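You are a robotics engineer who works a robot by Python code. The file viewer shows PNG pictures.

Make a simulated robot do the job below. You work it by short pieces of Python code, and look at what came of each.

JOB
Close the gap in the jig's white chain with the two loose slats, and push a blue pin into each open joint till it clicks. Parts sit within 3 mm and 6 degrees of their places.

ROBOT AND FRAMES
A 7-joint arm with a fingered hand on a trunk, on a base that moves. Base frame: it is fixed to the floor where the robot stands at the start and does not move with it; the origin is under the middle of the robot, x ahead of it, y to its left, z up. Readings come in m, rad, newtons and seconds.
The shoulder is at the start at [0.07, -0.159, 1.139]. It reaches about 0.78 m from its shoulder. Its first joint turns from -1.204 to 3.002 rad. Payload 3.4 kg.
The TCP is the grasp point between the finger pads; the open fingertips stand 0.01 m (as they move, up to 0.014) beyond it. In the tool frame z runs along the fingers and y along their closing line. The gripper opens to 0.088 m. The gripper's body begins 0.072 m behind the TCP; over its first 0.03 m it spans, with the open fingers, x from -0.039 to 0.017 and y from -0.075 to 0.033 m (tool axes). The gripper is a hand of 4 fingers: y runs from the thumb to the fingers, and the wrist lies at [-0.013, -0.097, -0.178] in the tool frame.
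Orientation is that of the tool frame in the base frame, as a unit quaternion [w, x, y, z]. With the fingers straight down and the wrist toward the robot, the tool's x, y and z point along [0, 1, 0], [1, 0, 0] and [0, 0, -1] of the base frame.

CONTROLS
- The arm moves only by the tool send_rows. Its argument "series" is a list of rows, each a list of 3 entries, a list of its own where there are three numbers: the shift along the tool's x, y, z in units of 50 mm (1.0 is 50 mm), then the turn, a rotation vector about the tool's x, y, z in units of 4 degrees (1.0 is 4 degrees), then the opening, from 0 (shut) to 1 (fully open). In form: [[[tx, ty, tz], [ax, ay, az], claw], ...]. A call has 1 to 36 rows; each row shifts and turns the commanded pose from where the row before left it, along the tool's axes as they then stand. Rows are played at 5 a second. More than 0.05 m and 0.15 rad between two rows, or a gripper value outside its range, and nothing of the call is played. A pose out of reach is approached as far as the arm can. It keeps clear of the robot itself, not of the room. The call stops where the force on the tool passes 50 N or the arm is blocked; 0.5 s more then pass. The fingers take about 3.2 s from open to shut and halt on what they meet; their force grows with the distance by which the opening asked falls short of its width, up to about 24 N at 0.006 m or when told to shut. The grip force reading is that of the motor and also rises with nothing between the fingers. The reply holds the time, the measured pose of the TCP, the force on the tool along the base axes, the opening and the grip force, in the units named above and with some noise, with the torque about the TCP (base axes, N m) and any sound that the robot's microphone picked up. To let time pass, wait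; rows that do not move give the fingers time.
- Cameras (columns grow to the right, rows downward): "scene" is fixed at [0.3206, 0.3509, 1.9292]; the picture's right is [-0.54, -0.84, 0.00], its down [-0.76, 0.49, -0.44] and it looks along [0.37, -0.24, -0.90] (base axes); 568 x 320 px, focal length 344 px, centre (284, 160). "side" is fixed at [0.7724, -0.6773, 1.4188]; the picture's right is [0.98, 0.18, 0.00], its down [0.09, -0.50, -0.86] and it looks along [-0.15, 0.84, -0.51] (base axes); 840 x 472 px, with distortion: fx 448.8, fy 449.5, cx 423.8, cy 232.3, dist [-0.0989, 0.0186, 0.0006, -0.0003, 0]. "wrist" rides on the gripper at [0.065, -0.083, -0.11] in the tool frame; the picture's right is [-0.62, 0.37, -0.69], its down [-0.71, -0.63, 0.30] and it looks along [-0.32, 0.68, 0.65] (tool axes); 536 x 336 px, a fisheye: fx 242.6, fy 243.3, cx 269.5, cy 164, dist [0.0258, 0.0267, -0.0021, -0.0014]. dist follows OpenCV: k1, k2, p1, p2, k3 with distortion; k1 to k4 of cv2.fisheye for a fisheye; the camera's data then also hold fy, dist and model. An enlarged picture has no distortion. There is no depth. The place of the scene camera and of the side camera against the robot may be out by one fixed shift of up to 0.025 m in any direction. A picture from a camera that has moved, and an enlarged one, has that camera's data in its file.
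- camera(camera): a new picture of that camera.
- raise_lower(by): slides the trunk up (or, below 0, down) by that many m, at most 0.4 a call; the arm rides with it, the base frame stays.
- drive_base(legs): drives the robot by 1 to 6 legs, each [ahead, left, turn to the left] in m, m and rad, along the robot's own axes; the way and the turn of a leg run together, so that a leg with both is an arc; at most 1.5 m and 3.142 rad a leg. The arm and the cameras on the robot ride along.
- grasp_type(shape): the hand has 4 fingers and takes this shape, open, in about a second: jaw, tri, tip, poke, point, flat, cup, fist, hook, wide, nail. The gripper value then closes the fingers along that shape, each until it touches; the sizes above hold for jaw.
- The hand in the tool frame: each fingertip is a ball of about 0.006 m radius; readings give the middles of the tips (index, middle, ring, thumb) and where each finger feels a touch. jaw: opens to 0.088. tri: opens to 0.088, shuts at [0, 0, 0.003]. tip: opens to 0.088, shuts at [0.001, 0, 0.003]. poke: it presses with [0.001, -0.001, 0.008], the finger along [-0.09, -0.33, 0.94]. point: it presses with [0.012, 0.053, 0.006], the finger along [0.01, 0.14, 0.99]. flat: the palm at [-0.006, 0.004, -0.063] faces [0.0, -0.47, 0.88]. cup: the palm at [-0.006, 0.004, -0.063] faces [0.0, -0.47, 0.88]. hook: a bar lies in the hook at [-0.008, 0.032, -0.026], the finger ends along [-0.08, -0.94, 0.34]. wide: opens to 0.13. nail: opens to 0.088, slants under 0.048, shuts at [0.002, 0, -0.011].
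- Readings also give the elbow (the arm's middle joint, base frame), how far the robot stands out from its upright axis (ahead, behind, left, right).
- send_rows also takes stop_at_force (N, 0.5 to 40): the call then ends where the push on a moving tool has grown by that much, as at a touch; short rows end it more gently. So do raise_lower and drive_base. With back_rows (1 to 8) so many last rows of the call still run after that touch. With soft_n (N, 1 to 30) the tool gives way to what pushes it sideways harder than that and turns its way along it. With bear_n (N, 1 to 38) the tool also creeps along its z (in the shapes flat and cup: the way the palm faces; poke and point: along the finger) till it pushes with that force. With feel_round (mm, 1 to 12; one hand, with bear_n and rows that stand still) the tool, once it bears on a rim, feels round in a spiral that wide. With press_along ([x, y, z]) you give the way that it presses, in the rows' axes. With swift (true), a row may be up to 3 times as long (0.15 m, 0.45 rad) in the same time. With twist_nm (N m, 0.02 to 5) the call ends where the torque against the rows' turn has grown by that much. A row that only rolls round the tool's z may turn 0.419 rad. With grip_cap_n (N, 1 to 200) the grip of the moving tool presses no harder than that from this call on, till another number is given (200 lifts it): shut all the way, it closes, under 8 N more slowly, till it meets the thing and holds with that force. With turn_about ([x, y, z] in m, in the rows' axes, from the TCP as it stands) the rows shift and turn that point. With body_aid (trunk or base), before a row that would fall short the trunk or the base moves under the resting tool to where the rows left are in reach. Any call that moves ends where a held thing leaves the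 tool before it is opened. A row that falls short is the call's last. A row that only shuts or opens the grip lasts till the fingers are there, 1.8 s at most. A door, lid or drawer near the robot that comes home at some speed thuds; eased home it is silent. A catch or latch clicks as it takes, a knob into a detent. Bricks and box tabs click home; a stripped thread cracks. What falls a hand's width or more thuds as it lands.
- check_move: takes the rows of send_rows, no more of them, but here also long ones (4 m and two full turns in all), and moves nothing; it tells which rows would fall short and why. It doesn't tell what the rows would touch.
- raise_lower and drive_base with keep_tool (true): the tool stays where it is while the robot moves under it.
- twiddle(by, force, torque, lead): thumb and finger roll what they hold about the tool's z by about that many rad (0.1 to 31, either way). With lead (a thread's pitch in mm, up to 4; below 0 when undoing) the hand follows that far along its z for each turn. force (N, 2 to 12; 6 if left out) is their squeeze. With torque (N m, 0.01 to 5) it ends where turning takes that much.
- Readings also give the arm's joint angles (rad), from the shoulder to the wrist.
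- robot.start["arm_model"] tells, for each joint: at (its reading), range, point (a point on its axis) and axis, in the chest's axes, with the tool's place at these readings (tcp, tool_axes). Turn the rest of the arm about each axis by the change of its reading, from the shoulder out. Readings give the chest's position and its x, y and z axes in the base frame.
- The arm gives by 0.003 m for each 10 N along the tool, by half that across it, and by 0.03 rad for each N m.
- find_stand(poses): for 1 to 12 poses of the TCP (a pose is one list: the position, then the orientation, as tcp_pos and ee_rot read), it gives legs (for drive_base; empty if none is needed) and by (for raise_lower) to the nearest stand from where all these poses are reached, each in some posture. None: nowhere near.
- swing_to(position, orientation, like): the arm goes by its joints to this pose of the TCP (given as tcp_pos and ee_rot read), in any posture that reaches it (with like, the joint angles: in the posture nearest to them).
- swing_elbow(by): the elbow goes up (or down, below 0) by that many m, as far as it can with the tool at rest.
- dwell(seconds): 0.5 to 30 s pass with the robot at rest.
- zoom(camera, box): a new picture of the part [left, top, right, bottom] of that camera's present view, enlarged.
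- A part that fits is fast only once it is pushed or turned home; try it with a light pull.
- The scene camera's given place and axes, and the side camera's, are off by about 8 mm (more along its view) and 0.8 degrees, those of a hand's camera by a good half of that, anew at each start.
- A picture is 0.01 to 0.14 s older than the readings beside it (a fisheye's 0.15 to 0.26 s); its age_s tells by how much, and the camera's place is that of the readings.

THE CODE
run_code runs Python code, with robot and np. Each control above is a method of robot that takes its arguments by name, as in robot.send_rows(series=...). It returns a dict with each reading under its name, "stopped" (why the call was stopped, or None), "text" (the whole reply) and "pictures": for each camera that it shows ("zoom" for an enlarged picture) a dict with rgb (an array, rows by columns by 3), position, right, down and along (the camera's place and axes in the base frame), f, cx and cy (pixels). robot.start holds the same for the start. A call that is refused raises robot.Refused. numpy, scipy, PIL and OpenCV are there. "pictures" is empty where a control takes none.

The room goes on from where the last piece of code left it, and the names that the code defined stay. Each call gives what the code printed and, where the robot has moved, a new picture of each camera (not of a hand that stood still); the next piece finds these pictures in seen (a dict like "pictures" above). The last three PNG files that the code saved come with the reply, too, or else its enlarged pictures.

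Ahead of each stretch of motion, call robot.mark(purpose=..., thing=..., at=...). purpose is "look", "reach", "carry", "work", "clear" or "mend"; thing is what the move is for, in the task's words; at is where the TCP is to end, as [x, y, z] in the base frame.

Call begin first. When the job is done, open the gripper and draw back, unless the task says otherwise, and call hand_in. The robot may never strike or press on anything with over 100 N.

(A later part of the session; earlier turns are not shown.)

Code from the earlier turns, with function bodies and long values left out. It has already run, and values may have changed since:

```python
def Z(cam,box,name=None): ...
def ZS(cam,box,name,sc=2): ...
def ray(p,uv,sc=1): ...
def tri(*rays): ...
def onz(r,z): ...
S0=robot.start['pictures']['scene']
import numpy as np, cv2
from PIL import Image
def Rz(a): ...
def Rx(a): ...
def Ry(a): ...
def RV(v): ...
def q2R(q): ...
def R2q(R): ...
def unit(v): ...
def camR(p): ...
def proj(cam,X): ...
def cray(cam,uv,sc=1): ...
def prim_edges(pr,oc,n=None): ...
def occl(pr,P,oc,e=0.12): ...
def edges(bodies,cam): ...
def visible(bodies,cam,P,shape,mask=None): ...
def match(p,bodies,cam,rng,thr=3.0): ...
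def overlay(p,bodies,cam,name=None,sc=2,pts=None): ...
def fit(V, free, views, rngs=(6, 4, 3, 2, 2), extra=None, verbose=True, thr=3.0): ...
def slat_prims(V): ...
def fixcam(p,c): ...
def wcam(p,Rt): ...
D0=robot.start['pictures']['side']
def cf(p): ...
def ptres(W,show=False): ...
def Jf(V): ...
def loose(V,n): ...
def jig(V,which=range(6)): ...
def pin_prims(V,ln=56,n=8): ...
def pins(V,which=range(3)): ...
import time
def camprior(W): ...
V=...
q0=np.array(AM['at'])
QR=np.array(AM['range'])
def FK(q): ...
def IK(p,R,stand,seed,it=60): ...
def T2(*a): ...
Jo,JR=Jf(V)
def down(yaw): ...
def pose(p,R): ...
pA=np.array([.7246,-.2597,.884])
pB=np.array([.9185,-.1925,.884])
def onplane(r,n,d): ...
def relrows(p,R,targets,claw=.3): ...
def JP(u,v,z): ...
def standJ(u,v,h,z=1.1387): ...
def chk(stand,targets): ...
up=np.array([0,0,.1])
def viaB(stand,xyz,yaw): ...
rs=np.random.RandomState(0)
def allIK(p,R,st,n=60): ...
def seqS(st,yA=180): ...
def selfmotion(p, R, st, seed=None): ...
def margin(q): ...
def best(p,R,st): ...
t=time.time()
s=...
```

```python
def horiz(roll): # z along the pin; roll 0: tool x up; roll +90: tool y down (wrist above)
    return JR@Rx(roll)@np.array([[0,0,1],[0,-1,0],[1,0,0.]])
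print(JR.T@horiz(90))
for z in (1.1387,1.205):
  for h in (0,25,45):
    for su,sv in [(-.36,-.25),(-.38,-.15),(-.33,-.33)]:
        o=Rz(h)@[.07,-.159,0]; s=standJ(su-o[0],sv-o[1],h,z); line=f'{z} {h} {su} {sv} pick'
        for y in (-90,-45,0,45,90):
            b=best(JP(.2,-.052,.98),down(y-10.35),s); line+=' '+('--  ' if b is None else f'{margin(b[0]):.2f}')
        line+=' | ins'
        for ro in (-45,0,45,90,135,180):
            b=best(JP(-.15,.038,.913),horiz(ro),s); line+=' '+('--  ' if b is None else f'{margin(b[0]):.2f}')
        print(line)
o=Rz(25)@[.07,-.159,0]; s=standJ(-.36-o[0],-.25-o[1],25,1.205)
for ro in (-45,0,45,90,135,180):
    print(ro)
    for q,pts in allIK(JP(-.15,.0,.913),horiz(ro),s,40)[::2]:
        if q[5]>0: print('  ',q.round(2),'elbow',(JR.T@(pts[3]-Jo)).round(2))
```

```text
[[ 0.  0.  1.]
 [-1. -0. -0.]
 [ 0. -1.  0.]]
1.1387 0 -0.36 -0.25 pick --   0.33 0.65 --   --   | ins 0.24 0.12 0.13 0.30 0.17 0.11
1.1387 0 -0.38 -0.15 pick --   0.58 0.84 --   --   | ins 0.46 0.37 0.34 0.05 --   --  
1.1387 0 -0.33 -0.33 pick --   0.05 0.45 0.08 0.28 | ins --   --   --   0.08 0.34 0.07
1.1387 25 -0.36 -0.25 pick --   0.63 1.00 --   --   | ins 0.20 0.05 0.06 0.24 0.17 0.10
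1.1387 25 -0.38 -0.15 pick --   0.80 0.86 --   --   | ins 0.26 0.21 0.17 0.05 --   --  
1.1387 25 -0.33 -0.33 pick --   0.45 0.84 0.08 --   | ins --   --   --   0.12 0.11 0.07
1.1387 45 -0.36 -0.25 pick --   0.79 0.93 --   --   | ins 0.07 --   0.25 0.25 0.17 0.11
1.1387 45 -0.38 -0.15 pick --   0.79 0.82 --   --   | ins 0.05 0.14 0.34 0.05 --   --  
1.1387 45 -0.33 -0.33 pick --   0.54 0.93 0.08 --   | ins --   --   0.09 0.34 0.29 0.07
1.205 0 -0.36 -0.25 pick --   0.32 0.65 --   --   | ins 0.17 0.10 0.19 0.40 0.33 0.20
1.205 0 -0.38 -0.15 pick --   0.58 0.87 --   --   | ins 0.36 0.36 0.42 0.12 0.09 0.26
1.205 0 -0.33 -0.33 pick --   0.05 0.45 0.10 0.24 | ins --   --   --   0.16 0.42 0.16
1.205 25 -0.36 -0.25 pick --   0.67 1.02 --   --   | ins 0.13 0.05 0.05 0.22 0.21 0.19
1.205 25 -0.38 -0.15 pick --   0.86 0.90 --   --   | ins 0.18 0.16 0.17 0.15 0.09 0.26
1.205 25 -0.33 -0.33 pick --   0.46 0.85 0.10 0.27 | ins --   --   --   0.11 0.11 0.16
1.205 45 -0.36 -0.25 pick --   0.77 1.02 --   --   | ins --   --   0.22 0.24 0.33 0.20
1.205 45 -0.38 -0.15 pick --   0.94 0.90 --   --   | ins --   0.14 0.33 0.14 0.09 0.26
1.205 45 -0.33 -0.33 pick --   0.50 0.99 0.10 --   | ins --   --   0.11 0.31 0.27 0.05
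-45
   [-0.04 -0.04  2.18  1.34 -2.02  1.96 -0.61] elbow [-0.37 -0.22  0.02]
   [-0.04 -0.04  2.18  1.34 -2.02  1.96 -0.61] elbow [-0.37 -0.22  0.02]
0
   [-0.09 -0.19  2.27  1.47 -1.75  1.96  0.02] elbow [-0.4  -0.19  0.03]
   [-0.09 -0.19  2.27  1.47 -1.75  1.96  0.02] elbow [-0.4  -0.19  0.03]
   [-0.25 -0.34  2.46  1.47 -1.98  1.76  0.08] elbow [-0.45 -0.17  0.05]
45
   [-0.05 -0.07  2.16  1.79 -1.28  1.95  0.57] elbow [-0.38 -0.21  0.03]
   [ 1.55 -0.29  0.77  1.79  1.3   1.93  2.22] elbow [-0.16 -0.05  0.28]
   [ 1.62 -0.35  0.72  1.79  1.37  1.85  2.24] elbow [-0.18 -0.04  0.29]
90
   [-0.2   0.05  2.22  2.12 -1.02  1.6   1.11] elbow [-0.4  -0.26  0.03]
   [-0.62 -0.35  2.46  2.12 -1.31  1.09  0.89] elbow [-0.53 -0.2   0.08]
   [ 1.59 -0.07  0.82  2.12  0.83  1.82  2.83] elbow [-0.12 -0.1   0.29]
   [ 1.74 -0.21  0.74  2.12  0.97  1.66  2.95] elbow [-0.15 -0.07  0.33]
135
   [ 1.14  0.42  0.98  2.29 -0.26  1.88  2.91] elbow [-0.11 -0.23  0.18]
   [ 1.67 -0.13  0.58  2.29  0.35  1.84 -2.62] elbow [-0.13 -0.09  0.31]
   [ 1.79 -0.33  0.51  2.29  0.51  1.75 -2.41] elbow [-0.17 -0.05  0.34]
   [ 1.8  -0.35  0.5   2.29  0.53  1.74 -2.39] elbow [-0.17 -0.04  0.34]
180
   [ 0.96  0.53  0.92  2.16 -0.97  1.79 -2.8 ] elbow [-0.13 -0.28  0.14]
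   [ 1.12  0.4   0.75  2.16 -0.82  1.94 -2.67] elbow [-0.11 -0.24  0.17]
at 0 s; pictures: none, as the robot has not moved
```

```python
ST=standJ(-.335,-.30,45,1.205); print(ST)
def toJ(X): Y=JR.T@(np.array(X)-Jo); Y[2]=X[2]; return Y
for n,(p,R) in dict(A=(pA+up*.7,down(-69.3)),Ju=(JP(0,-.019,.985),down(-100.35)),B=(pB+up*.7,down(5.6))).items():
    print(n)
    o=[a for a in allIK(p,R,ST,150) if a[0][5]>0]
    for q,pts in o[::max(1,len(o)//16)]: print('  ',q.round(2),'elbow',toJ(pts[3]).round(2),round(margin(q),2))
```

```text
(np.float64(0.29946978303899713), np.float64(0.24807579956189213), 34.65231150318975, 1.205)
A
   [ 0.01  0.49 -1.58  1.75 -0.15  1.61 -2.95] elbow [-0.06 -0.47  0.97] 0.05
   [-0.08  0.49 -1.6   1.75 -0.08  1.62 -2.88] elbow [-0.07 -0.49  0.97] 0.13
   [ 0.48  0.51 -1.47  1.75 -0.5   1.48  2.95] elbow [ 0.02 -0.4   1.  ] 0.05
   [ 0.68  0.53 -1.43  1.75 -0.63  1.39  2.81] elbow [ 0.04 -0.38  1.03] 0.19
   [-1.08  0.6  -1.78  1.75  0.63  1.39 -2.1 ] elbow [-0.18 -0.62  1.1 ] 0.08
   [ 1.15  0.6  -1.36  1.75 -0.88  1.13  2.52] elbow [ 0.09 -0.35  1.11] 0.49
   [ 1.9   2.51  1.35  1.75  0.72  1.31 -1.99] elbow [-0.18 -0.63  1.13] 0.05
   [ 1.35  0.64 -1.35  1.75 -0.97  1.    2.4 ] elbow [ 0.1  -0.35  1.15] 0.6
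   [ 1.74  0.71 -1.34  1.75 -1.1   0.74  2.2 ] elbow [ 0.11 -0.37  1.23] 0.76
   [ 2.15  0.78 -1.38  1.75 -1.18  0.47  1.99] elbow [ 0.09 -0.41  1.3 ] 0.76
   [ 2.65  0.83 -1.46  1.75 -0.99  0.16  1.48] elbow [ 0.04 -0.46  1.35] 0.31
   [-0.4   2.3   1.66  1.75 -0.77  0.12  1.21] elbow [ 0.03 -0.48  1.36] 0.26
   [ 2.78  0.84 -1.49  1.75 -0.62  0.1   1.03] elbow [ 0.03 -0.48  1.36] 0.18
   [ 2.85  0.84 -1.5   1.75 -0.26  0.08  0.64] elbow [ 0.02 -0.49  1.36] 0.12
   [ 2.91  0.85 -1.51  1.75  0.16  0.08  0.19] elbow [ 0.02 -0.5   1.36] 0.06
   [ 2.92  0.85 -1.51  1.75  0.25  0.08  0.09] elbow [ 0.02 -0.5   1.36] 0.05
   [ 2.92  0.85 -1.51  1.75  0.25  0.08  0.09] elbow [ 0.02 -0.5   1.36] 0.05
   [-0.19  2.29  1.62  1.75  0.48  0.09 -0.16] elbow [ 0.01 -0.5   1.37] 0.27
   [-0.07  2.29  1.59  1.75  0.91  0.14 -0.66] elbow [-0.   -0.52  1.37] 0.27
Ju
   [1.66 0.27 1.31 1.42 1.92 1.96 0.36] elbow [ 0.06 -0.2   1.22] 0.05
   [1.66 0.27 1.31 1.42 1.92 1.96 0.36] elbow [ 0.06 -0.2   1.22] 0.05
   [1.67 0.27 1.31 1.42 1.92 1.96 0.36] elbow [ 0.06 -0.2   1.22] 0.05
   [1.67 0.27 1.31 1.42 1.92 1.96 0.36] elbow [ 0.06 -0.2   1.22] 0.05
   [1.67 0.27 1.31 1.42 1.92 1.96 0.36] elbow [ 0.06 -0.2   1.22] 0.05
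   [1.7  0.26 1.26 1.42 1.95 1.93 0.35] elbow [ 0.05 -0.2   1.23] 0.08
   [1.74 0.25 1.2  1.42 2.   1.89 0.33] elbow [ 0.05 -0.2   1.24] 0.12
   [1.75 0.24 1.19 1.42 2.01 1.88 0.33] elbow [ 0.05 -0.2   1.24] 0.13
   [1.79 0.23 1.13 1.42 2.05 1.84 0.31] elbow [ 0.05 -0.19  1.25] 0.16
   [1.79 0.22 1.13 1.42 2.05 1.84 0.31] elbow [ 0.05 -0.19  1.25] 0.16
   [1.82 0.21 1.08 1.42 2.09 1.81 0.29] elbow [ 0.04 -0.19  1.26] 0.19
   [1.82 0.21 1.08 1.42 2.09 1.81 0.29] elbow [ 0.04 -0.19  1.26] 0.19
   [1.89 0.17 0.98 1.42 2.17 1.75 0.25] elbow [ 0.03 -0.19  1.28] 0.26
   [1.91 0.16 0.96 1.42 2.19 1.74 0.24] elbow [ 0.03 -0.19  1.28] 0.27
   [1.91 0.16 0.95 1.42 2.19 1.73 0.24] elbow [ 0.03 -0.19  1.28] 0.27
   [1.93 0.14 0.92 1.42 2.23 1.71 0.22] elbow [ 0.03 -0.18  1.29] 0.3
   [1.95 0.13 0.89 1.42 2.25 1.69 0.21] elbow [ 0.03 -0.18  1.29] 0.31
   [2.07 0.   0.69 1.42 2.44 1.58 0.09] elbow [-0.   -0.17  1.32] 0.41
   [ 2.1  -0.03  0.64  1.42  2.5   1.55  0.06] elbow [-0.01 -0.17  1.33] 0.37
   [ 2.11 -0.05  0.62  1.42  2.52  1.54  0.04] elbow [-0.02 -0.16  1.33] 0.35
   [ 2.15 -0.1   0.55  1.42  2.6   1.5  -0.01] elbow [-0.03 -0.16  1.34] 0.27
   [ 2.18 -0.15  0.49  1.42  2.66  1.48 -0.06] elbow [-0.04 -0.15  1.34] 0.2
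   [ 2.21 -0.21  0.42  1.42  2.75  1.45 -0.12] elbow [-0.06 -0.15  1.35] 0.11
   [ 2.21 -0.23  0.4   1.42  2.77  1.44 -0.13] elbow [-0.06 -0.15  1.35] 0.1
   [ 2.22 -0.24  0.38  1.42  2.79  1.44 -0.14] elbow [-0.06 -0.15  1.35] 0.07
   [ 2.22 -0.24  0.38  1.42  2.79  1.44 -0.15] elbow [-0.07 -0.15  1.35] 0.07
   [ 2.22 -0.25  0.37  1.42  2.8   1.43 -0.16] elbow [-0.07 -0.14  1.35] 0.06
   [ 2.23 -0.26  0.37  1.42  2.81  1.43 -0.16] elbow [-0.07 -0.14  1.35] 0.05
   [ 2.23 -0.26  0.37  1.42  2.81  1.43 -0.16] elbow [-0.07 -0.14  1.35] 0.05
   [ 2.23 -0.26  0.36  1.42  2.81  1.43 -0.16] elbow [-0.07 -0.14  1.35] 0.05
B
   [ 0.32  0.91 -1.85  0.96  0.4   1.48  2.28] elbow [ 0.03 -0.49  1.06] 0.52
   [ 0.02  0.97 -1.96  0.96  0.73  1.39  2.43] elbow [ 0.01 -0.53  1.07] 0.57
   [-0.15  1.01 -2.01  0.96  0.92  1.32  2.5 ] elbow [-0.   -0.54  1.08] 0.5
   [2.92 2.11 1.11 0.96 0.99 1.28 2.53] elbow [-0.   -0.55  1.08] 0.05
   [-0.81  1.17 -2.07  0.96  1.52  1.01  2.62] elbow [-0.02 -0.59  1.14] 0.34
   [-1.05  1.22 -2.03  0.96  1.72  0.92  2.62] elbow [-0.02 -0.59  1.16] 0.11
   [1.66 1.87 1.24 0.96 2.04 0.78 2.56] elbow [-0.02 -0.6   1.19] 0.44
   [1.62 1.86 1.26 0.96 2.07 0.77 2.55] elbow [-0.02 -0.6   1.19] 0.45
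   [1.52 1.85 1.3  0.96 2.14 0.75 2.53] elbow [-0.01 -0.59  1.2 ] 0.47
   [1.36 1.84 1.36 0.96 2.25 0.71 2.49] elbow [-0.01 -0.59  1.21] 0.51
   [1.24 1.84 1.42 0.96 2.34 0.69 2.46] elbow [-0.01 -0.59  1.22] 0.53
   [1.07 1.83 1.5  0.96 2.46 0.66 2.41] elbow [-0.01 -0.59  1.23] 0.4
   [0.88 1.83 1.59 0.96 2.6  0.63 2.35] elbow [-0.   -0.58  1.23] 0.26
   [0.68 1.83 1.69 0.96 2.76 0.61 2.27] elbow [ 0.   -0.58  1.24] 0.1
   [0.62 1.84 1.72 0.96 2.81 0.6  2.25] elbow [ 0.01 -0.58  1.25] 0.05
   [-1.1   2.12  2.02  0.96 -1.59  0.98  1.53] elbow [ 0.09 -0.46  1.25] 0.05
   [-0.83  2.05  2.07  0.96 -1.9   0.83  1.57] elbow [ 0.07 -0.48  1.27] 0.33
   [ 2.91  1.22 -1.11  0.96 -2.6   0.63  1.81] elbow [ 0.04 -0.53  1.27] 0.06
   [ 2.84  1.21 -1.1   0.96 -2.52  0.65  1.77] elbow [ 0.04 -0.53  1.27] 0.12
   [ 2.78  1.2  -1.09  0.96 -2.45  0.66  1.74] elbow [ 0.05 -0.52  1.27] 0.18
at 0 s; pictures: none, as the robot has not moved
```

```python
def showswing(qa,qb,st,n=8):
    Rb=Rz(st[2]); c=np.array([st[0],st[1],st[3]])
    for s in np.linspace(0,1,n+1):
        p,R,pts,_=FK(qa+(qb-qa)*s); print('  tcp',toJ(Rb@p+c).round(3),'z',(JR.T@Rb@R[:,2]).round(2),'wrist',toJ(Rb@pts[5]+c).round(2),'elbow',toJ(Rb@pts[3]+c).round(2))
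qA=IK(pA+up*.8,down(-69.3),ST,[2.,.75,-1.35,1.75,2.,-.6,-1.05])[0]
qJ=IK(JP(0,.019,.975),down(-100.35),ST,[2.03,.04,.75,1.42,2.38,1.6,.13])[0]
qB=IK(pB+up*.8,down(5.6),ST,[1.9,.9,-1.1,.96,1.5,-1.,-1.6])[0]
print(qA,qJ,qB)
showswing(q0,qA,ST);print();showswing(qA,qJ,ST);print();showswing(qJ,qB,ST)
for st in (ST,standJ(-.325,-.285,35,1.205)):
    print(chk(st,seqS(st))['text'].split('\n')[0][:150])
```

```text
[ 1.9962  0.7349 -1.3875  1.761   1.9528 -0.5961 -1.0339] [ 1.9345 -0.068   0.7542  1.1777  2.3836  1.6812  0.0718] [ 2.0298  0.993  -1.1662  0.9738  1.5876 -1.0132 -1.6011]
  tcp [-0.363  0.033  1.288] z [-0.  0. -1.] wrist [-0.42 -0.04  1.47] elbow [-0.18 -0.21  1.44]
  tcp [-0.233  0.117  1.257] z [-0.1   0.13 -0.99] wrist [-0.29  0.03  1.43] elbow [-0.13 -0.21  1.44]
  tcp [-0.071  0.149  1.203] z [-0.13  0.23 -0.96] wrist [-0.14  0.07  1.38] elbow [-0.08 -0.22  1.43]
  tcp [0.094 0.111 1.124] z [-0.12  0.3  -0.95] wrist [0.02 0.04 1.3 ] elbow [-0.03 -0.23  1.41]
  tcp [0.229 0.001 1.032] z [-0.09  0.33 -0.94] wrist [ 0.15 -0.05  1.21] elbow [ 0.02 -0.25  1.38]
  tcp [ 0.309 -0.167  0.948] z [-0.05  0.3  -0.95] wrist [ 0.22 -0.19  1.13] elbow [ 0.05 -0.28  1.35]
  tcp [ 0.32  -0.368  0.898] z [-0.01  0.24 -0.97] wrist [ 0.24 -0.36  1.08] elbow [ 0.08 -0.31  1.32]
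  tcp [ 0.268 -0.565  0.901] z [ 0.01  0.14 -0.99] wrist [ 0.19 -0.52  1.09] elbow [ 0.09 -0.35  1.3 ]
  tcp [ 0.174 -0.723  0.964] z [ 0. -0. -1.] wrist [ 0.11 -0.65  1.14] elbow [ 0.1  -0.39  1.28]

  tcp [ 0.174 -0.723  0.964] z [ 0. -0. -1.] wrist [ 0.11 -0.65  1.14] elbow [ 0.1  -0.39  1.28]
  tcp [ 0.25  -0.647  0.922] z [ 0.08  0.02 -1.  ] wrist [ 0.18 -0.57  1.1 ] elbow [ 0.1  -0.36  1.28]
  tcp [ 0.303 -0.546  0.891] z [ 0.16  0.05 -0.99] wrist [ 0.23 -0.47  1.06] elbow [ 0.1  -0.32  1.28]
  tcp [ 0.327 -0.429  0.871] z [ 0.21  0.09 -0.97] wrist [ 0.25 -0.36  1.04] elbow [ 0.09 -0.29  1.28]
  tcp [ 0.316 -0.307  0.863] z [ 0.23  0.12 -0.97] wrist [ 0.24 -0.24  1.04] elbow [ 0.08 -0.26  1.28]
  tcp [ 0.271 -0.192  0.868] z [ 0.22  0.14 -0.97] wrist [ 0.21 -0.12  1.05] elbow [ 0.06 -0.22  1.28]
  tcp [ 0.196 -0.094  0.888] z [ 0.17  0.13 -0.98] wrist [ 0.15 -0.02  1.07] elbow [ 0.04 -0.19  1.28]
  tcp [ 0.101 -0.023  0.924] z [ 0.09  0.08 -0.99] wrist [0.07 0.06 1.11] elbow [ 0.01 -0.17  1.28]
  tcp [-0.     0.019  0.975] z [ 0.  0. -1.] wrist [-0.01  0.12  1.15] elbow [-0.01 -0.15  1.28]

  tcp [-0.     0.019  0.975] z [ 0.  0. -1.] wrist [-0.01  0.12  1.15] elbow [-0.01 -0.15  1.28]
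  tcp [0.136 0.01  0.942] z [ 0.12  0.22 -0.97] wrist [0.1  0.07 1.13] elbow [ 0.02 -0.17  1.28]
  tcp [ 0.271 -0.036  0.935] z [ 0.25  0.36 -0.9 ] wrist [ 0.19 -0.01  1.12] elbow [ 0.05 -0.21  1.28]
  tcp [ 0.382 -0.114  0.945] z [ 0.34  0.42 -0.84] wrist [ 0.27 -0.11  1.11] elbow [ 0.07 -0.25  1.28]
  tcp [ 0.457 -0.214  0.961] z [ 0.37  0.41 -0.83] wrist [ 0.32 -0.22  1.11] elbow [ 0.09 -0.29  1.28]
  tcp [ 0.489 -0.322  0.973] z [ 0.35  0.35 -0.87] wrist [ 0.34 -0.34  1.11] elbow [ 0.1  -0.33  1.27]
  tcp [ 0.48  -0.431  0.975] z [ 0.28  0.24 -0.93] wrist [ 0.34 -0.46  1.12] elbow [ 0.1  -0.37  1.27]
  tcp [ 0.433 -0.533  0.97 ] z [ 0.16  0.11 -0.98] wrist [ 0.31 -0.57  1.13] elbow [ 0.1  -0.41  1.26]
  tcp [ 0.353 -0.622  0.964] z [ 0. -0. -1.] wrist [ 0.26 -0.66  1.14] elbow [ 0.09 -0.45  1.25]
would fall short: row 6, 7, 8, 9, 10, 11 (row 6: joint 3, 6 at its end (1 is at the shoulder); short by 0.008 m and 0.0 rad; another posture of the ar
would fall short: row 10, 11 (row 10: joint 7 at its end (1 is at the shoulder); short by 0.057 m and 0.157 rad; another posture of the arm reaches th
at 0 s; pictures: scene, wrist, side
```

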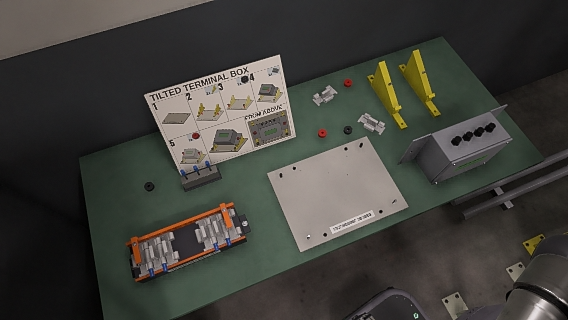

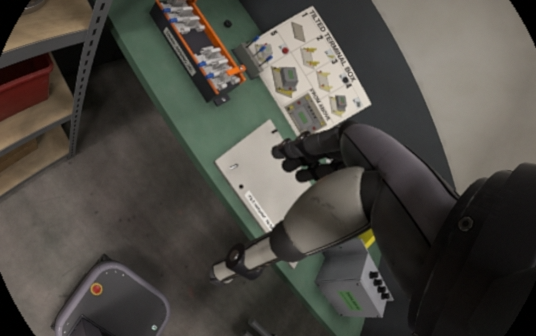

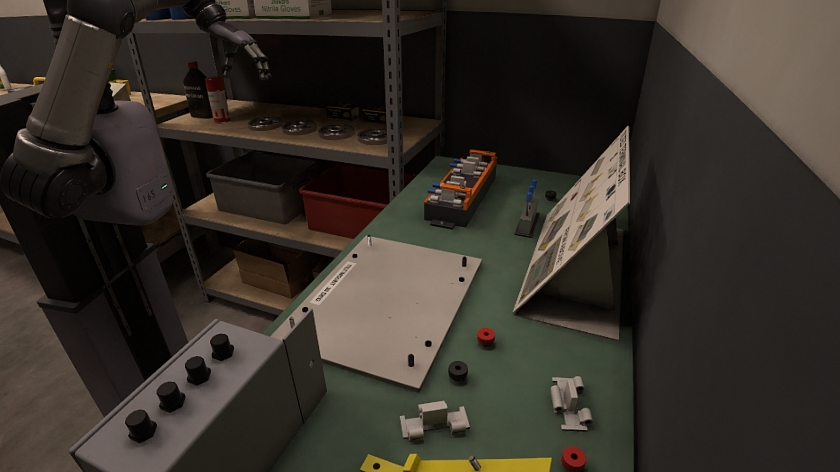

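```python
def seqS(st,var=0):
    RA=down(-69.3);RJ=down(-100.35);RB=down(5.6); jA=JP(0,.019,.928); jB=JP(0,-.019,.928)
    dz=st[3]-1.1387
    return [(JP(-.05,-.08,1.17+dz/2),down(-20)),(JP(.14,-.38,1.07),down(-50)),(pA+up*.6,RA),(pA,RA),(pA+up*.7,RA),(JP(.17,-.33,1.0),down(-75)),(jA+up*.5,RJ),(jA,RJ),(jA+up*.35,RJ),(JP(.17,-.35,.98),down(-45)),(pB+up*.6,RB),(pB,RB),(JP(.17,-.35,1.0),down(-45)),(jB+up*.5,RJ),(jB,RJ)]
t=time.time()
for z in (1.1387,1.17,1.2):
  for h in (15,22,30,37):
    for su,sv in [(-.17,-.33),(-.17,-.365),(-.17,-.40)]:
        o=Rz(h)@[.07,-.159,0]; s=standJ(su-o[0],sv-o[1],h,z)
        try: print(z,h,su,sv,chk(s,seqS(s))['text'].split('\n')[0].split('; another')[0].replace('(1 is at the shoulder)',''))
        except robot.Refused as e: print(e)
print(time.time()-t)
```

```text
1.1387 15 -0.17 -0.33 would fall short: row 2, 11, 12, 13 (row 2: joint 4 at its end ; short by 0.139 m and 0.209 rad
1.1387 15 -0.17 -0.365 would fall short: row 11, 12, 13 (row 11: joint 7 at its end ; short by 0.063 m and 0.175 rad
1.1387 15 -0.17 -0.4 would fall short: row 7, 8, 9, 11, 12 (row 7: joint 2, 6 at its end ; short by 0.035 m and 0.035 rad
1.1387 22 -0.17 -0.33 would fall short: row 2, 3, 4, 5, 6, 11, 12, 13 (row 2: joint 4 at its end ; short by 0.139 m and 0.209 rad
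1.1387 22 -0.17 -0.365 would fall short: row 3, 4, 5, 6, 11, 12, 13 (row 3: joint 1, 6 at its end ; short by 0.347 m and 0.314 rad
1.1387 22 -0.17 -0.4 would fall short: row 3, 4, 5, 6, 7, 8, 9, 11, 12 (row 3: joint 1, 6 at its end ; short by 0.303 m and 0.279 rad
1.1387 30 -0.17 -0.33 would fall short: row 2, 3, 4, 5, 6, 11, 12, 13 (row 2: joint 4, 6 at its end ; short by 0.127 m and 0.192 rad
1.1387 30 -0.17 -0.365 would fall short: row 2, 3, 4, 5, 6, 11, 12, 13 (row 2: joint 1, 6 at its end ; short by 0.053 m and 0.07 rad
1.1387 30 -0.17 -0.4 would fall short: row 3, 4, 5, 6, 11, 12 (row 3: joint 1, 6 at its end ; short by 0.356 m and 0.332 rad
1.1387 37 -0.17 -0.33 would fall short: row 2, 3, 4, 5, 6, 11, 12, 13, 14, 15 (row 2: joint 1, 4, 6 at its end ; short by 0.158 m and 0.227 rad
1.1387 37 -0.17 -0.365 would fall short: row 2, 3, 4, 5, 6, 11, 12, 13, 14 (row 2: joint 1, 4, 6 at its end ; short by 0.105 m and 0.157 rad
1.1387 37 -0.17 -0.4 would fall short: row 2, 3, 4, 5, 6, 11, 12 (row 2: joint 1, 6 at its end ; short by 0.045 m and 0.07 rad
1.17 15 -0.17 -0.33 would fall short: row 2, 3, 4, 5, 6 (row 2: joint 4 at its end ; short by 0.211 m and 0.297 rad
1.17 15 -0.17 -0.365 would fall short: row 2, 11, 12, 13 (row 2: joint 4 at its end ; short by 0.141 m and 0.209 rad
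1.17 15 -0.17 -0.4 would fall short: row 7, 8, 9, 11, 12 (row 7: joint 2, 6 at its end ; short by 0.035 m and 0.035 rad
1.17 22 -0.17 -0.33 would fall short: row 2, 3, 4, 5, 6, 11, 12, 13 (row 2: joint 4 at its end ; short by 0.211 m and 0.297 rad
1.17 22 -0.17 -0.365 would fall short: row 2, 11, 12, 13 (row 2: joint 4 at its end ; short by 0.129 m and 0.192 rad
1.17 22 -0.17 -0.4 would fall short: row 7, 8, 9, 11, 12 (row 7: joint 2, 6 at its end ; short by 0.008 m and 0.017 rad
1.17 30 -0.17 -0.33 would fall short: row 2, 3, 4, 5, 6, 11, 12, 13 (row 2: joint 4 at its end ; short by 0.211 m and 0.297 rad
1.17 30 -0.17 -0.365 would fall short: row 2, 3, 4, 5, 6, 11, 12, 13 (row 2: joint 4 at its end ; short by 0.117 m and 0.175 rad
1.17 30 -0.17 -0.4 would fall short: row 3, 4, 5, 6, 11, 12 (row 3: joint 1, 6 at its end ; short by 0.35 m and 0.314 rad
1.17 37 -0.17 -0.33 would fall short: row 2, 3, 4, 5, 6, 11, 12, 13 (row 2: joint 4 at its end ; short by 0.211 m and 0.297 rad
1.17 37 -0.17 -0.365 would fall short: row 2, 3, 4, 5, 6, 11, 12, 13 (row 2: joint 4, 6 at its end ; short by 0.117 m and 0.175 rad
1.17 37 -0.17 -0.4 would fall short: row 2, 3, 4, 5, 6, 11, 12 (row 2: joint 1, 6 at its end ; short by 0.034 m and 0.052 rad
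1.2 15 -0.17 -0.33 would fall short: row 2, 3, 4, 5, 6 (row 2: joint 4 at its end ; short by 0.246 m and 0.349 rad
1.2 15 -0.17 -0.365 would fall short: row 2, 3, 4, 5, 6, 11, 12, 13 (row 2: joint 4 at its end ; short by 0.184 m and 0.244 rad
1.2 15 -0.17 -0.4 would fall short: row 7, 8, 9, 11, 12 (row 7: joint 2, 6 at its end ; short by 0.035 m and 0.035 rad
1.2 22 -0.17 -0.33 would fall short: row 2, 3, 4, 5, 6 (row 2: joint 4 at its end ; short by 0.246 m and 0.349 rad
1.2 22 -0.17 -0.365 would fall short: row 2, 3, 4, 5, 6 (row 2: joint 4 at its end ; short by 0.188 m and 0.262 rad
1.2 22 -0.17 -0.4 would fall short: row 7, 8, 9, 11, 12 (row 7: joint 2, 6 at its end ; short by 0.006 m and 0.0 rad
1.2 30 -0.17 -0.33 would fall short: row 2, 3, 4, 5, 6 (row 2: joint 4 at its end ; short by 0.249 m and 0.349 rad
1.2 30 -0.17 -0.365 would fall short: row 2, 3, 4, 5, 6 (row 2: joint 4 at its end ; short by 0.179 m and 0.244 rad
1.2 30 -0.17 -0.4 every row is in reach
1.2 37 -0.17 -0.33 would fall short: row 2, 3, 4, 5, 6, 11, 14 (row 2: joint 4 at its end ; short by 0.246 m and 0.349 rad
1.2 37 -0.17 -0.365 would fall short: row 2, 3, 4, 5, 6, 11, 14 (row 2: joint 4 at its end ; short by 0.178 m and 0.244 rad
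1.2 37 -0.17 -0.4 would fall short: row 2, 3, 4, 5, 6 (row 2: joint 1, 4, 6 at its end ; short by 0.024 m and 0.035 rad
33.59236001968384
at 0 s; pictures: scene, wrist, side
```

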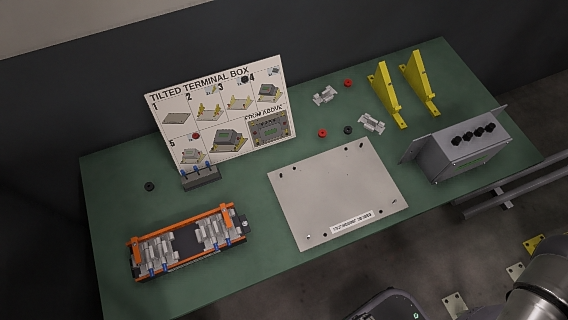

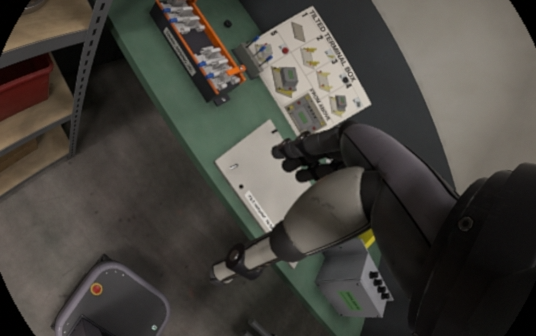

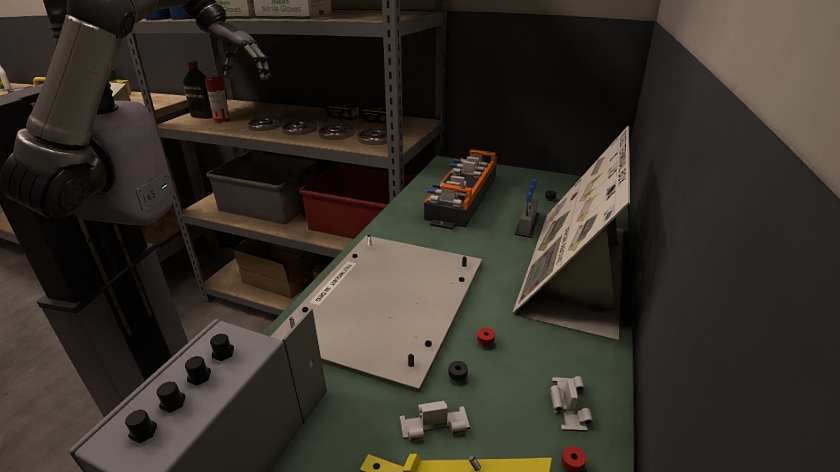

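```python
def seqS(st,var=0):
    RA=down(-69.3);RJ=down(-100.35);RB=down(5.6); jA=JP(0,.019,.928); jB=JP(0,-.019,.928)
    first=[[(JP(.0,-.12,1.16),down(-5)),(JP(.17,-.42,1.05),down(-35))],[(JP(.03,-.12,1.14),down(0)),(JP(.18,-.42,1.02),down(-20))]][var]
    return first+[(pA+up*.6,RA),(pA,RA),(pA+up*.7,RA),(JP(.17,-.33,1.0),down(-70)),(jA+up*.5,RJ),(jA,RJ),(jA+up*.35,RJ),(JP(.17,-.35,.98),down(-45)),(pB+up*.6,RB),(pB,RB),(JP(.17,-.35,1.0),down(-45)),(jB+up*.5,RJ),(jB,RJ)]
for z in (1.208,):
  for h in (20,25,30):
    for su,sv in [(-.17,-.345),(-.17,-.365),(-.17,-.385),(-.19,-.365)]:
      for var in(0,1):
        o=Rz(h)@[.07,-.159,0]; s=standJ(su-o[0],sv-o[1],h,z)
        try: print(z,h,su,sv,var,chk(s,seqS(s,var))['text'].split('\n')[0].split('; another')[0].replace('(1 is at the shoulder)',''))
        except robot.Refused as e: print(e)
```

```text
1.208 20 -0.17 -0.345 0 would fall short: row 2, 3, 4, 5, 6 (row 2: joint 4 at its end ; short by 0.324 m and 0.471 rad
1.208 20 -0.17 -0.345 1 would fall short: row 2, 3, 4, 5, 6 (row 2: joint 4 at its end ; short by 0.323 m and 0.332 rad
1.208 20 -0.17 -0.365 0 would fall short: row 2, 3, 4, 5, 6 (row 2: joint 4 at its end ; short by 0.291 m and 0.419 rad
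1.208 20 -0.17 -0.365 1 would fall short: row 2, 3, 4, 5, 6 (row 2: joint 4 at its end ; short by 0.296 m and 0.297 rad
1.208 20 -0.17 -0.385 0 would fall short: row 2, 3, 4, 5, 6 (row 2: joint 4 at its end ; short by 0.258 m and 0.384 rad
1.208 20 -0.17 -0.385 1 would fall short: row 2, 3, 4, 5, 6 (row 2: joint 4 at its end ; short by 0.263 m and 0.244 rad
1.208 20 -0.19 -0.365 0 would fall short: row 2, 3, 4 (row 2: joint 4 at its end ; short by 0.268 m and 0.384 rad
1.208 20 -0.19 -0.365 1 would fall short: row 2, 3 (row 2: joint 4 at its end ; short by 0.263 m and 0.244 rad
1.208 25 -0.17 -0.345 0 would fall short: row 2, 3, 4, 5, 6 (row 2: joint 4 at its end ; short by 0.324 m and 0.471 rad
1.208 25 -0.17 -0.345 1 would fall short: row 2, 3, 4, 5, 6 (row 2: joint 4 at its end ; short by 0.328 m and 0.332 rad
1.208 25 -0.17 -0.365 0 would fall short: row 2, 3, 4, 5, 6 (row 2: joint 4 at its end ; short by 0.294 m and 0.419 rad
1.208 25 -0.17 -0.365 1 would fall short: row 2, 3, 4, 5, 6 (row 2: joint 4 at its end ; short by 0.296 m and 0.297 rad
1.208 25 -0.17 -0.385 0 would fall short: row 2, 3, 4, 5, 6 (row 2: joint 4 at its end ; short by 0.259 m and 0.384 rad
1.208 25 -0.17 -0.385 1 would fall short: row 2, 3, 4, 5, 6 (row 2: joint 4 at its end ; short by 0.263 m and 0.244 rad
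1.208 25 -0.19 -0.365 0 would fall short: row 2, 3, 4 (row 2: joint 4 at its end ; short by 0.268 m and 0.384 rad
1.208 25 -0.19 -0.365 1 would fall short: row 2, 3 (row 2: joint 4 at its end ; short by 0.257 m and 0.244 rad
1.208 30 -0.17 -0.345 0 would fall short: row 2, 3, 4, 5, 6 (row 2: joint 4 at its end ; short by 0.326 m and 0.471 rad
1.208 30 -0.17 -0.345 1 would fall short: row 2, 3, 4, 5, 6 (row 2: joint 4 at its end ; short by 0.328 m and 0.332 rad
1.208 30 -0.17 -0.365 0 would fall short: row 2, 3, 4, 5, 6 (row 2: joint 4 at its end ; short by 0.295 m and 0.419 rad
1.208 30 -0.17 -0.365 1 would fall short: row 2, 3, 4, 5, 6 (row 2: joint 4 at its end ; short by 0.295 m and 0.297 rad
1.208 30 -0.17 -0.385 0 would fall short: row 2, 3, 4, 5, 6 (row 2: joint 4 at its end ; short by 0.259 m and 0.384 rad
1.208 30 -0.17 -0.385 1 would fall short: row 2, 3, 4, 5, 6 (row 2: joint 4 at its end ; short by 0.257 m and 0.244 rad
1.208 30 -0.19 -0.365 0 would fall short: row 2, 3, 4 (row 2: joint 4 at its end ; short by 0.261 m and 0.384 rad
1.208 30 -0.19 -0.365 1 would fall short: row 2, 3 (row 2: joint 4 at its end ; short by 0.257 m and 0.244 rad
at 0 s; pictures: scene, wrist, side
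```

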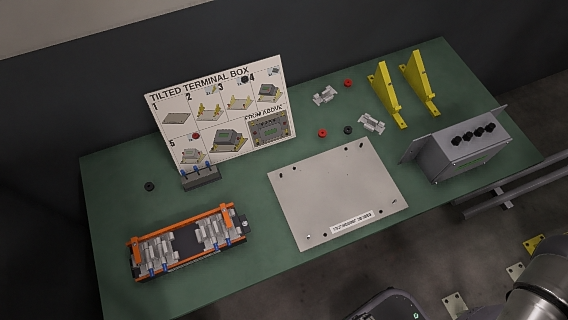

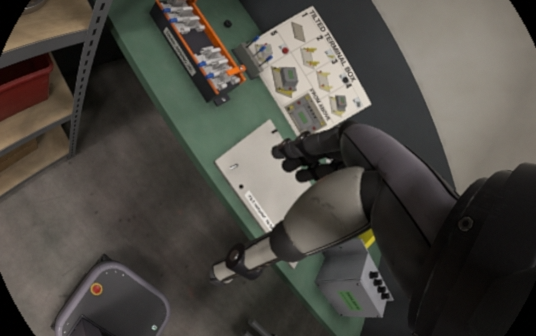

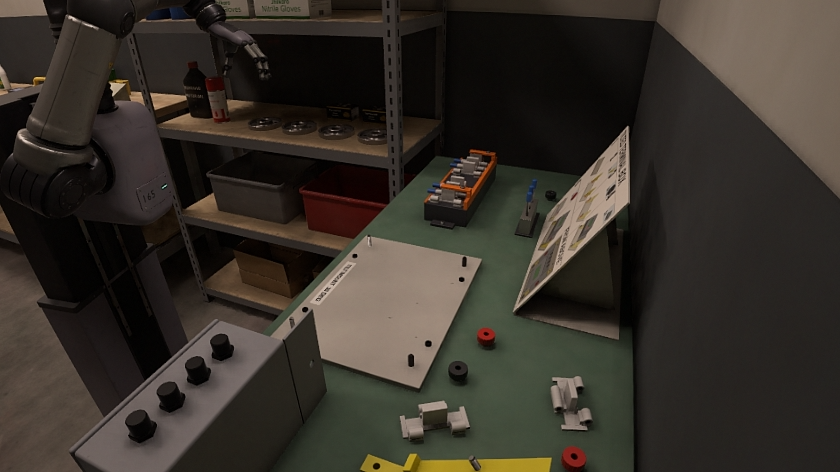

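```python
def seqS(st,var=0):
    RA=down(-69.3);RJ=down(-100.35);RB=down(5.6); jA=JP(0,.019,.928); jB=JP(0,-.019,.928)
    first=[(JP(.0,-.06,1.15),down(-15)),(JP(.16,-.25,1.05),down(-40)),(JP(.19,-.45,1.0),down(-55))]
    return first+[(pA+up*.6,RA),(pA,RA),(pA+up*.7,RA),(JP(.17,-.33,1.0),down(-70)),(jA+up*.5,RJ),(jA,RJ),(jA+up*.35,RJ),(JP(.17,-.35,.98),down(-45)),(pB+up*.6,RB),(pB,RB),(JP(.17,-.35,1.0),down(-45)),(jB+up*.5,RJ),(jB,RJ)]
for z in (1.205,):
  for h in (22,28,34):
    for su,sv in [(-.18,-.35),(-.18,-.37),(-.18,-.39),(-.195,-.37)]:
        o=Rz(h)@[.07,-.159,0]; s=standJ(su-o[0],sv-o[1],h,z)
        try: print(z,h,su,sv,chk(s,seqS(s,var))['text'].split('\n')[0].split('; another')[0].replace('(1 is at the shoulder)',''))
        except robot.Refused as e: print(e)
```

```text
1.205 22 -0.18 -0.35 every row is in reach
1.205 22 -0.18 -0.37 every row is in reach
1.205 22 -0.18 -0.39 would fall short: row 12, 13 (row 12: joint 7 at its end ; short by 0.051 m and 0.14 rad
1.205 22 -0.195 -0.37 every row is in reach
1.205 28 -0.18 -0.35 every row is in reach
1.205 28 -0.18 -0.37 every row is in reach
1.205 28 -0.18 -0.39 every row is in reach
1.205 28 -0.195 -0.37 every row is in reach
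1.205 34 -0.18 -0.35 every row is in reach
1.205 34 -0.18 -0.37 would fall short: row 12, 13, 14 (row 12: joint 7 at its end ; short by 0.065 m and 0.175 rad
1.205 34 -0.18 -0.39 every row is in reach
1.205 34 -0.195 -0.37 every row is in reach
at 0 s; pictures: scene, wrist, side
```

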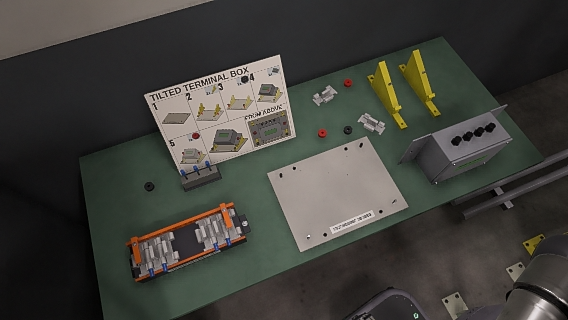

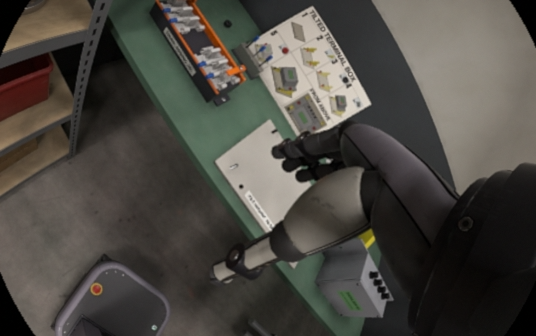

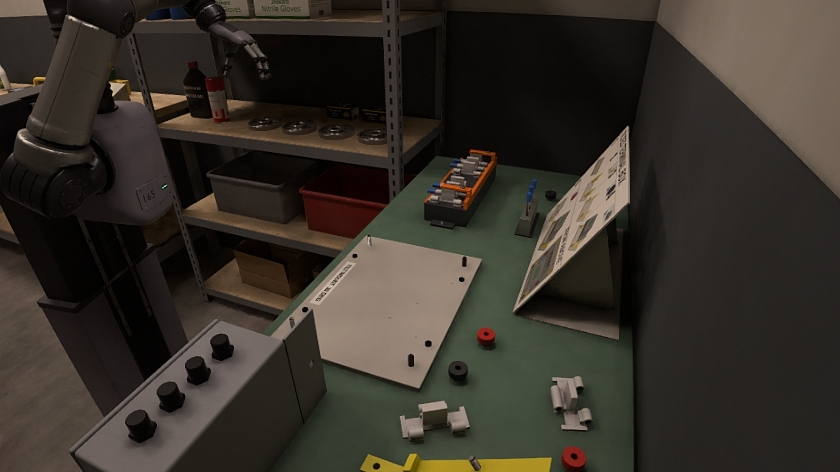

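```python
from scipy.interpolate import BSpline
LOG=[]
def rd(r,show=True):
    global last,P,Rt
    last=r; LOG.append({k:v for k,v in r.items() if k!='pictures'}); P=np.array(r['tcp_pos']); Rt=q2R(r['ee_rot'])
    if show: print(r['text']); print('stopped:',r['stopped'],'| jig frame',toJ(P))
    return r
o=Rz(27)@[.07,-.159,0]; ST=standJ(-.185-o[0],-.36-o[1],27,1.205); print(ST)
robot.mark(purpose='reach',thing='first loose slat',at=[float(x) for x in pA])
rd(robot.drive_base(legs=[[float(ST[0]),float(ST[1]),0],[0,0,float(np.radians(ST[2]))]]))
if not last['stopped']:
    rd(robot.raise_lower(by=0.066),False)
    rd(robot.grasp_type(shape='tri'))
```

```text
(np.float64(0.32362505754031184), np.float64(0.2943808164016705), 16.65231150318975, 1.205)
time_s: 3.7
tcp_pos: [0.4626, 0.5973, 1.2209]
ee_rot: [0.0, 0.597, 0.802, 0.001]
contact_force: [-0.3, 1.4, -0.7]
ft_torque: [0.0, 0.01, 0.01]
width: 0.0877
grasp_force: 0.1
shape: jaw
fingertips: [[0.0045, 0.049, 0.0023], [-0.0091, 0.0504, 0.0031], [-0.0233, 0.0508, -0.0006], [0.0003, -0.05, 0.0017]]
joint angles: [2.733, -0.312, 1.763, 1.36, 2.047, 1.684, -1.393]
elbow: [0.5028, 0.2938, 1.3768]
trunk travel left (down, up): [-0.761, 0.079]
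robot x, y, heading: [0.3322, 0.2894, 0.291]
stands out: [0.28, 0.23, 0.34, 0.262]
chest position: [0.3304, 0.2905, 1.1385]
chest axes: [[0.9582, 0.2861, 0.0001], [-0.2861, 0.9582, 0.0001], [-0.0001, -0.0001, 1.0]]
stopped: None | jig frame [-0.2373  0.0728  1.2209]
time_s: 6.0
tcp_pos: [0.4636, 0.5981, 1.2862]
ee_rot: [-0.001, 0.599, 0.801, 0.0]
contact_force: [0.1, -1.0, -0.6]
ft_torque: [-0.01, 0.0, 0.0]
width: 0.0863
grasp_force: 0.1
shape: tri
fingertips: [[0.0068, 0.0494, 0.0025], [-0.0069, 0.05, 0.0032], [-0.0211, -0.0053, -0.0432], [0.0003, -0.05, 0.0017]]
joint angles: [2.735, -0.312, 1.759, 1.361, 2.051, 1.681, -1.391]
elbow: [0.5014, 0.2935, 1.4432]
trunk travel left (down, up): [-0.827, 0.013]
robot x, y, heading: [0.3322, 0.2894, 0.291]
stands out: [0.279, 0.23, 0.34, 0.262]
chest position: [0.3305, 0.2911, 1.2042]
chest axes: [[0.9584, 0.2853, 0.0001], [-0.2853, 0.9584, -0.0001], [-0.0001, 0.0, 1.0]]
stopped: None | jig frame [-0.2364  0.0738  1.2862]
at 6 s; pictures: scene, wrist, side
```

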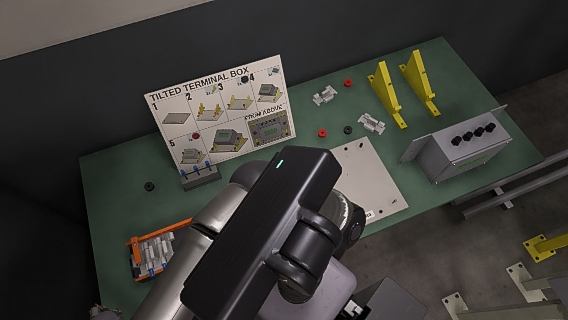

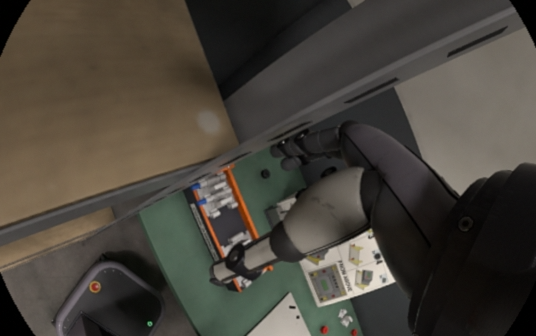

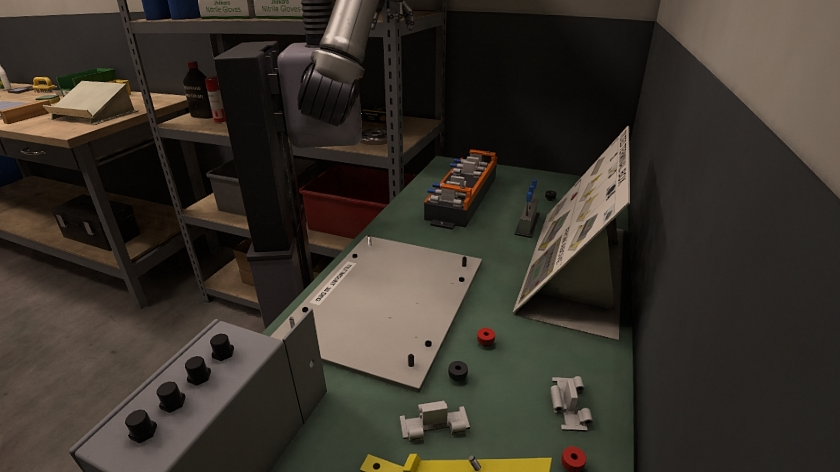

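```python
def fish_uv(p,X):
    o,R,_,_,_=cf(p)(V); Y=(np.atleast_2d(X)-o)@R; r=np.hypot(Y[:,0],Y[:,1]); th=np.arctan2(r,Y[:,2]); k=[0.0258,0.0267,-0.0021,-0.0014]
    td=th*(1+k[0]*th**2+k[1]*th**4+k[2]*th**6+k[3]*th**8); return np.stack([242.6*td*Y[:,0]/r+269.5,243.3*td*Y[:,1]/r+164],1)
def fish_ray(p,uv):
    o,R,_,_,_=cf(p)(V); x=cv2.fisheye.undistortPoints(np.array([[uv]],float),np.array([[242.6,0,269.5],[0,243.3,164],[0,0,1]]),np.array([0.0258,0.0267,-0.0021,-0.0014]))[0,0]; return o,unit(R@[x[0],x[1],1])
def side_uv(X):
    o,R,_,_,_=cf(D0)(V); Y=(np.atleast_2d(X)-o)@R
    return cv2.projectPoints(Y,np.zeros(3),np.zeros(3),np.array([[448.8,0,423.8],[0,449.5,232.3],[0,0,1]]),np.array([-0.0989,0.0186,0.0006,-0.0003,0]))[0][:,0]
W1=seen['wrist']
def flat(r): o,d=r; return o*[1,1,0],unit(d*[1,1,0])
for uv in [(225,160),(400,98),(520,25)]:
    X,_=tri(flat(fish_ray(W1,uv)),flat(cray(cf(D0)(V),(394,100)))); print('post',X,toJ(X))
print('cam',W1['position'],toJ(W1['position']), Rt.T@(W1['position']-P))
def look(cam,X,half,name=None,sc=2):
    # enlarged picture round the base point X; half = half width in px of the plain picture
    if cam=='wrist': p0=robot.camera(camera='wrist')['pictures']['wrist']; u=fish_uv(p0,X)[0]; W_,H_=536,336; hy=half
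    elif cam=='side': u=side_uv(X)[0]; W_,H_=840,472; hy=half*.56
    else: u=proj(cf(S0)(V),X)[0]; W_,H_=568,320; hy=half*.56
    u=[np.clip(u[0],half,W_-half),np.clip(u[1],hy,H_-hy)]
    p=robot.zoom(camera=cam,box=[int(u[0]-half),int(u[1]-hy),int(u[0]+half),int(u[1]+hy)])['pictures']['zoom']
    p['P']=P.copy(); p['Rt']=Rt.copy(); p['tips']=np.array(last['fingertips'])
    if name: Image.fromarray(cv2.resize(p['rgb'],None,fx=sc,fy=sc,interpolation=cv2.INTER_CUBIC)).save(name)
    return p
Jo,JR=Jf(V)
w2j=look('wrist',JP(0,.04,.91),40); overlay(w2j,jig(V),cf(w2j)(V),'a.png')
w2s=look('wrist',pB,25); overlay(w2s,[loose(V,'B')],cf(w2s)(V),'b.png')
for i in range(3):
    p=robot.camera(camera='wrist')['pictures']['wrist']; print(p['position'],p['along'])
```

```text
post [0.4567 0.6328 0.    ] [-0.2495  0.1067  0.    ]
post [0.459  0.6233 0.    ] [-0.2454  0.0978  0.    ]
post [0.4575 0.6296 0.    ] [-0.2481  0.1037  0.    ]
cam [0.3649 0.6366 1.3969] [-0.3404  0.094   1.3969] [ 0.065  -0.0839 -0.1105]
[0.3649 0.6366 1.3969] [ 0.748  -0.1152 -0.6536]
[0.3649 0.6366 1.3969] [ 0.748  -0.1152 -0.6536]
[0.3649 0.6366 1.3969] [ 0.748  -0.1152 -0.6536]
at 6 s; pictures: a.png, b.png
```

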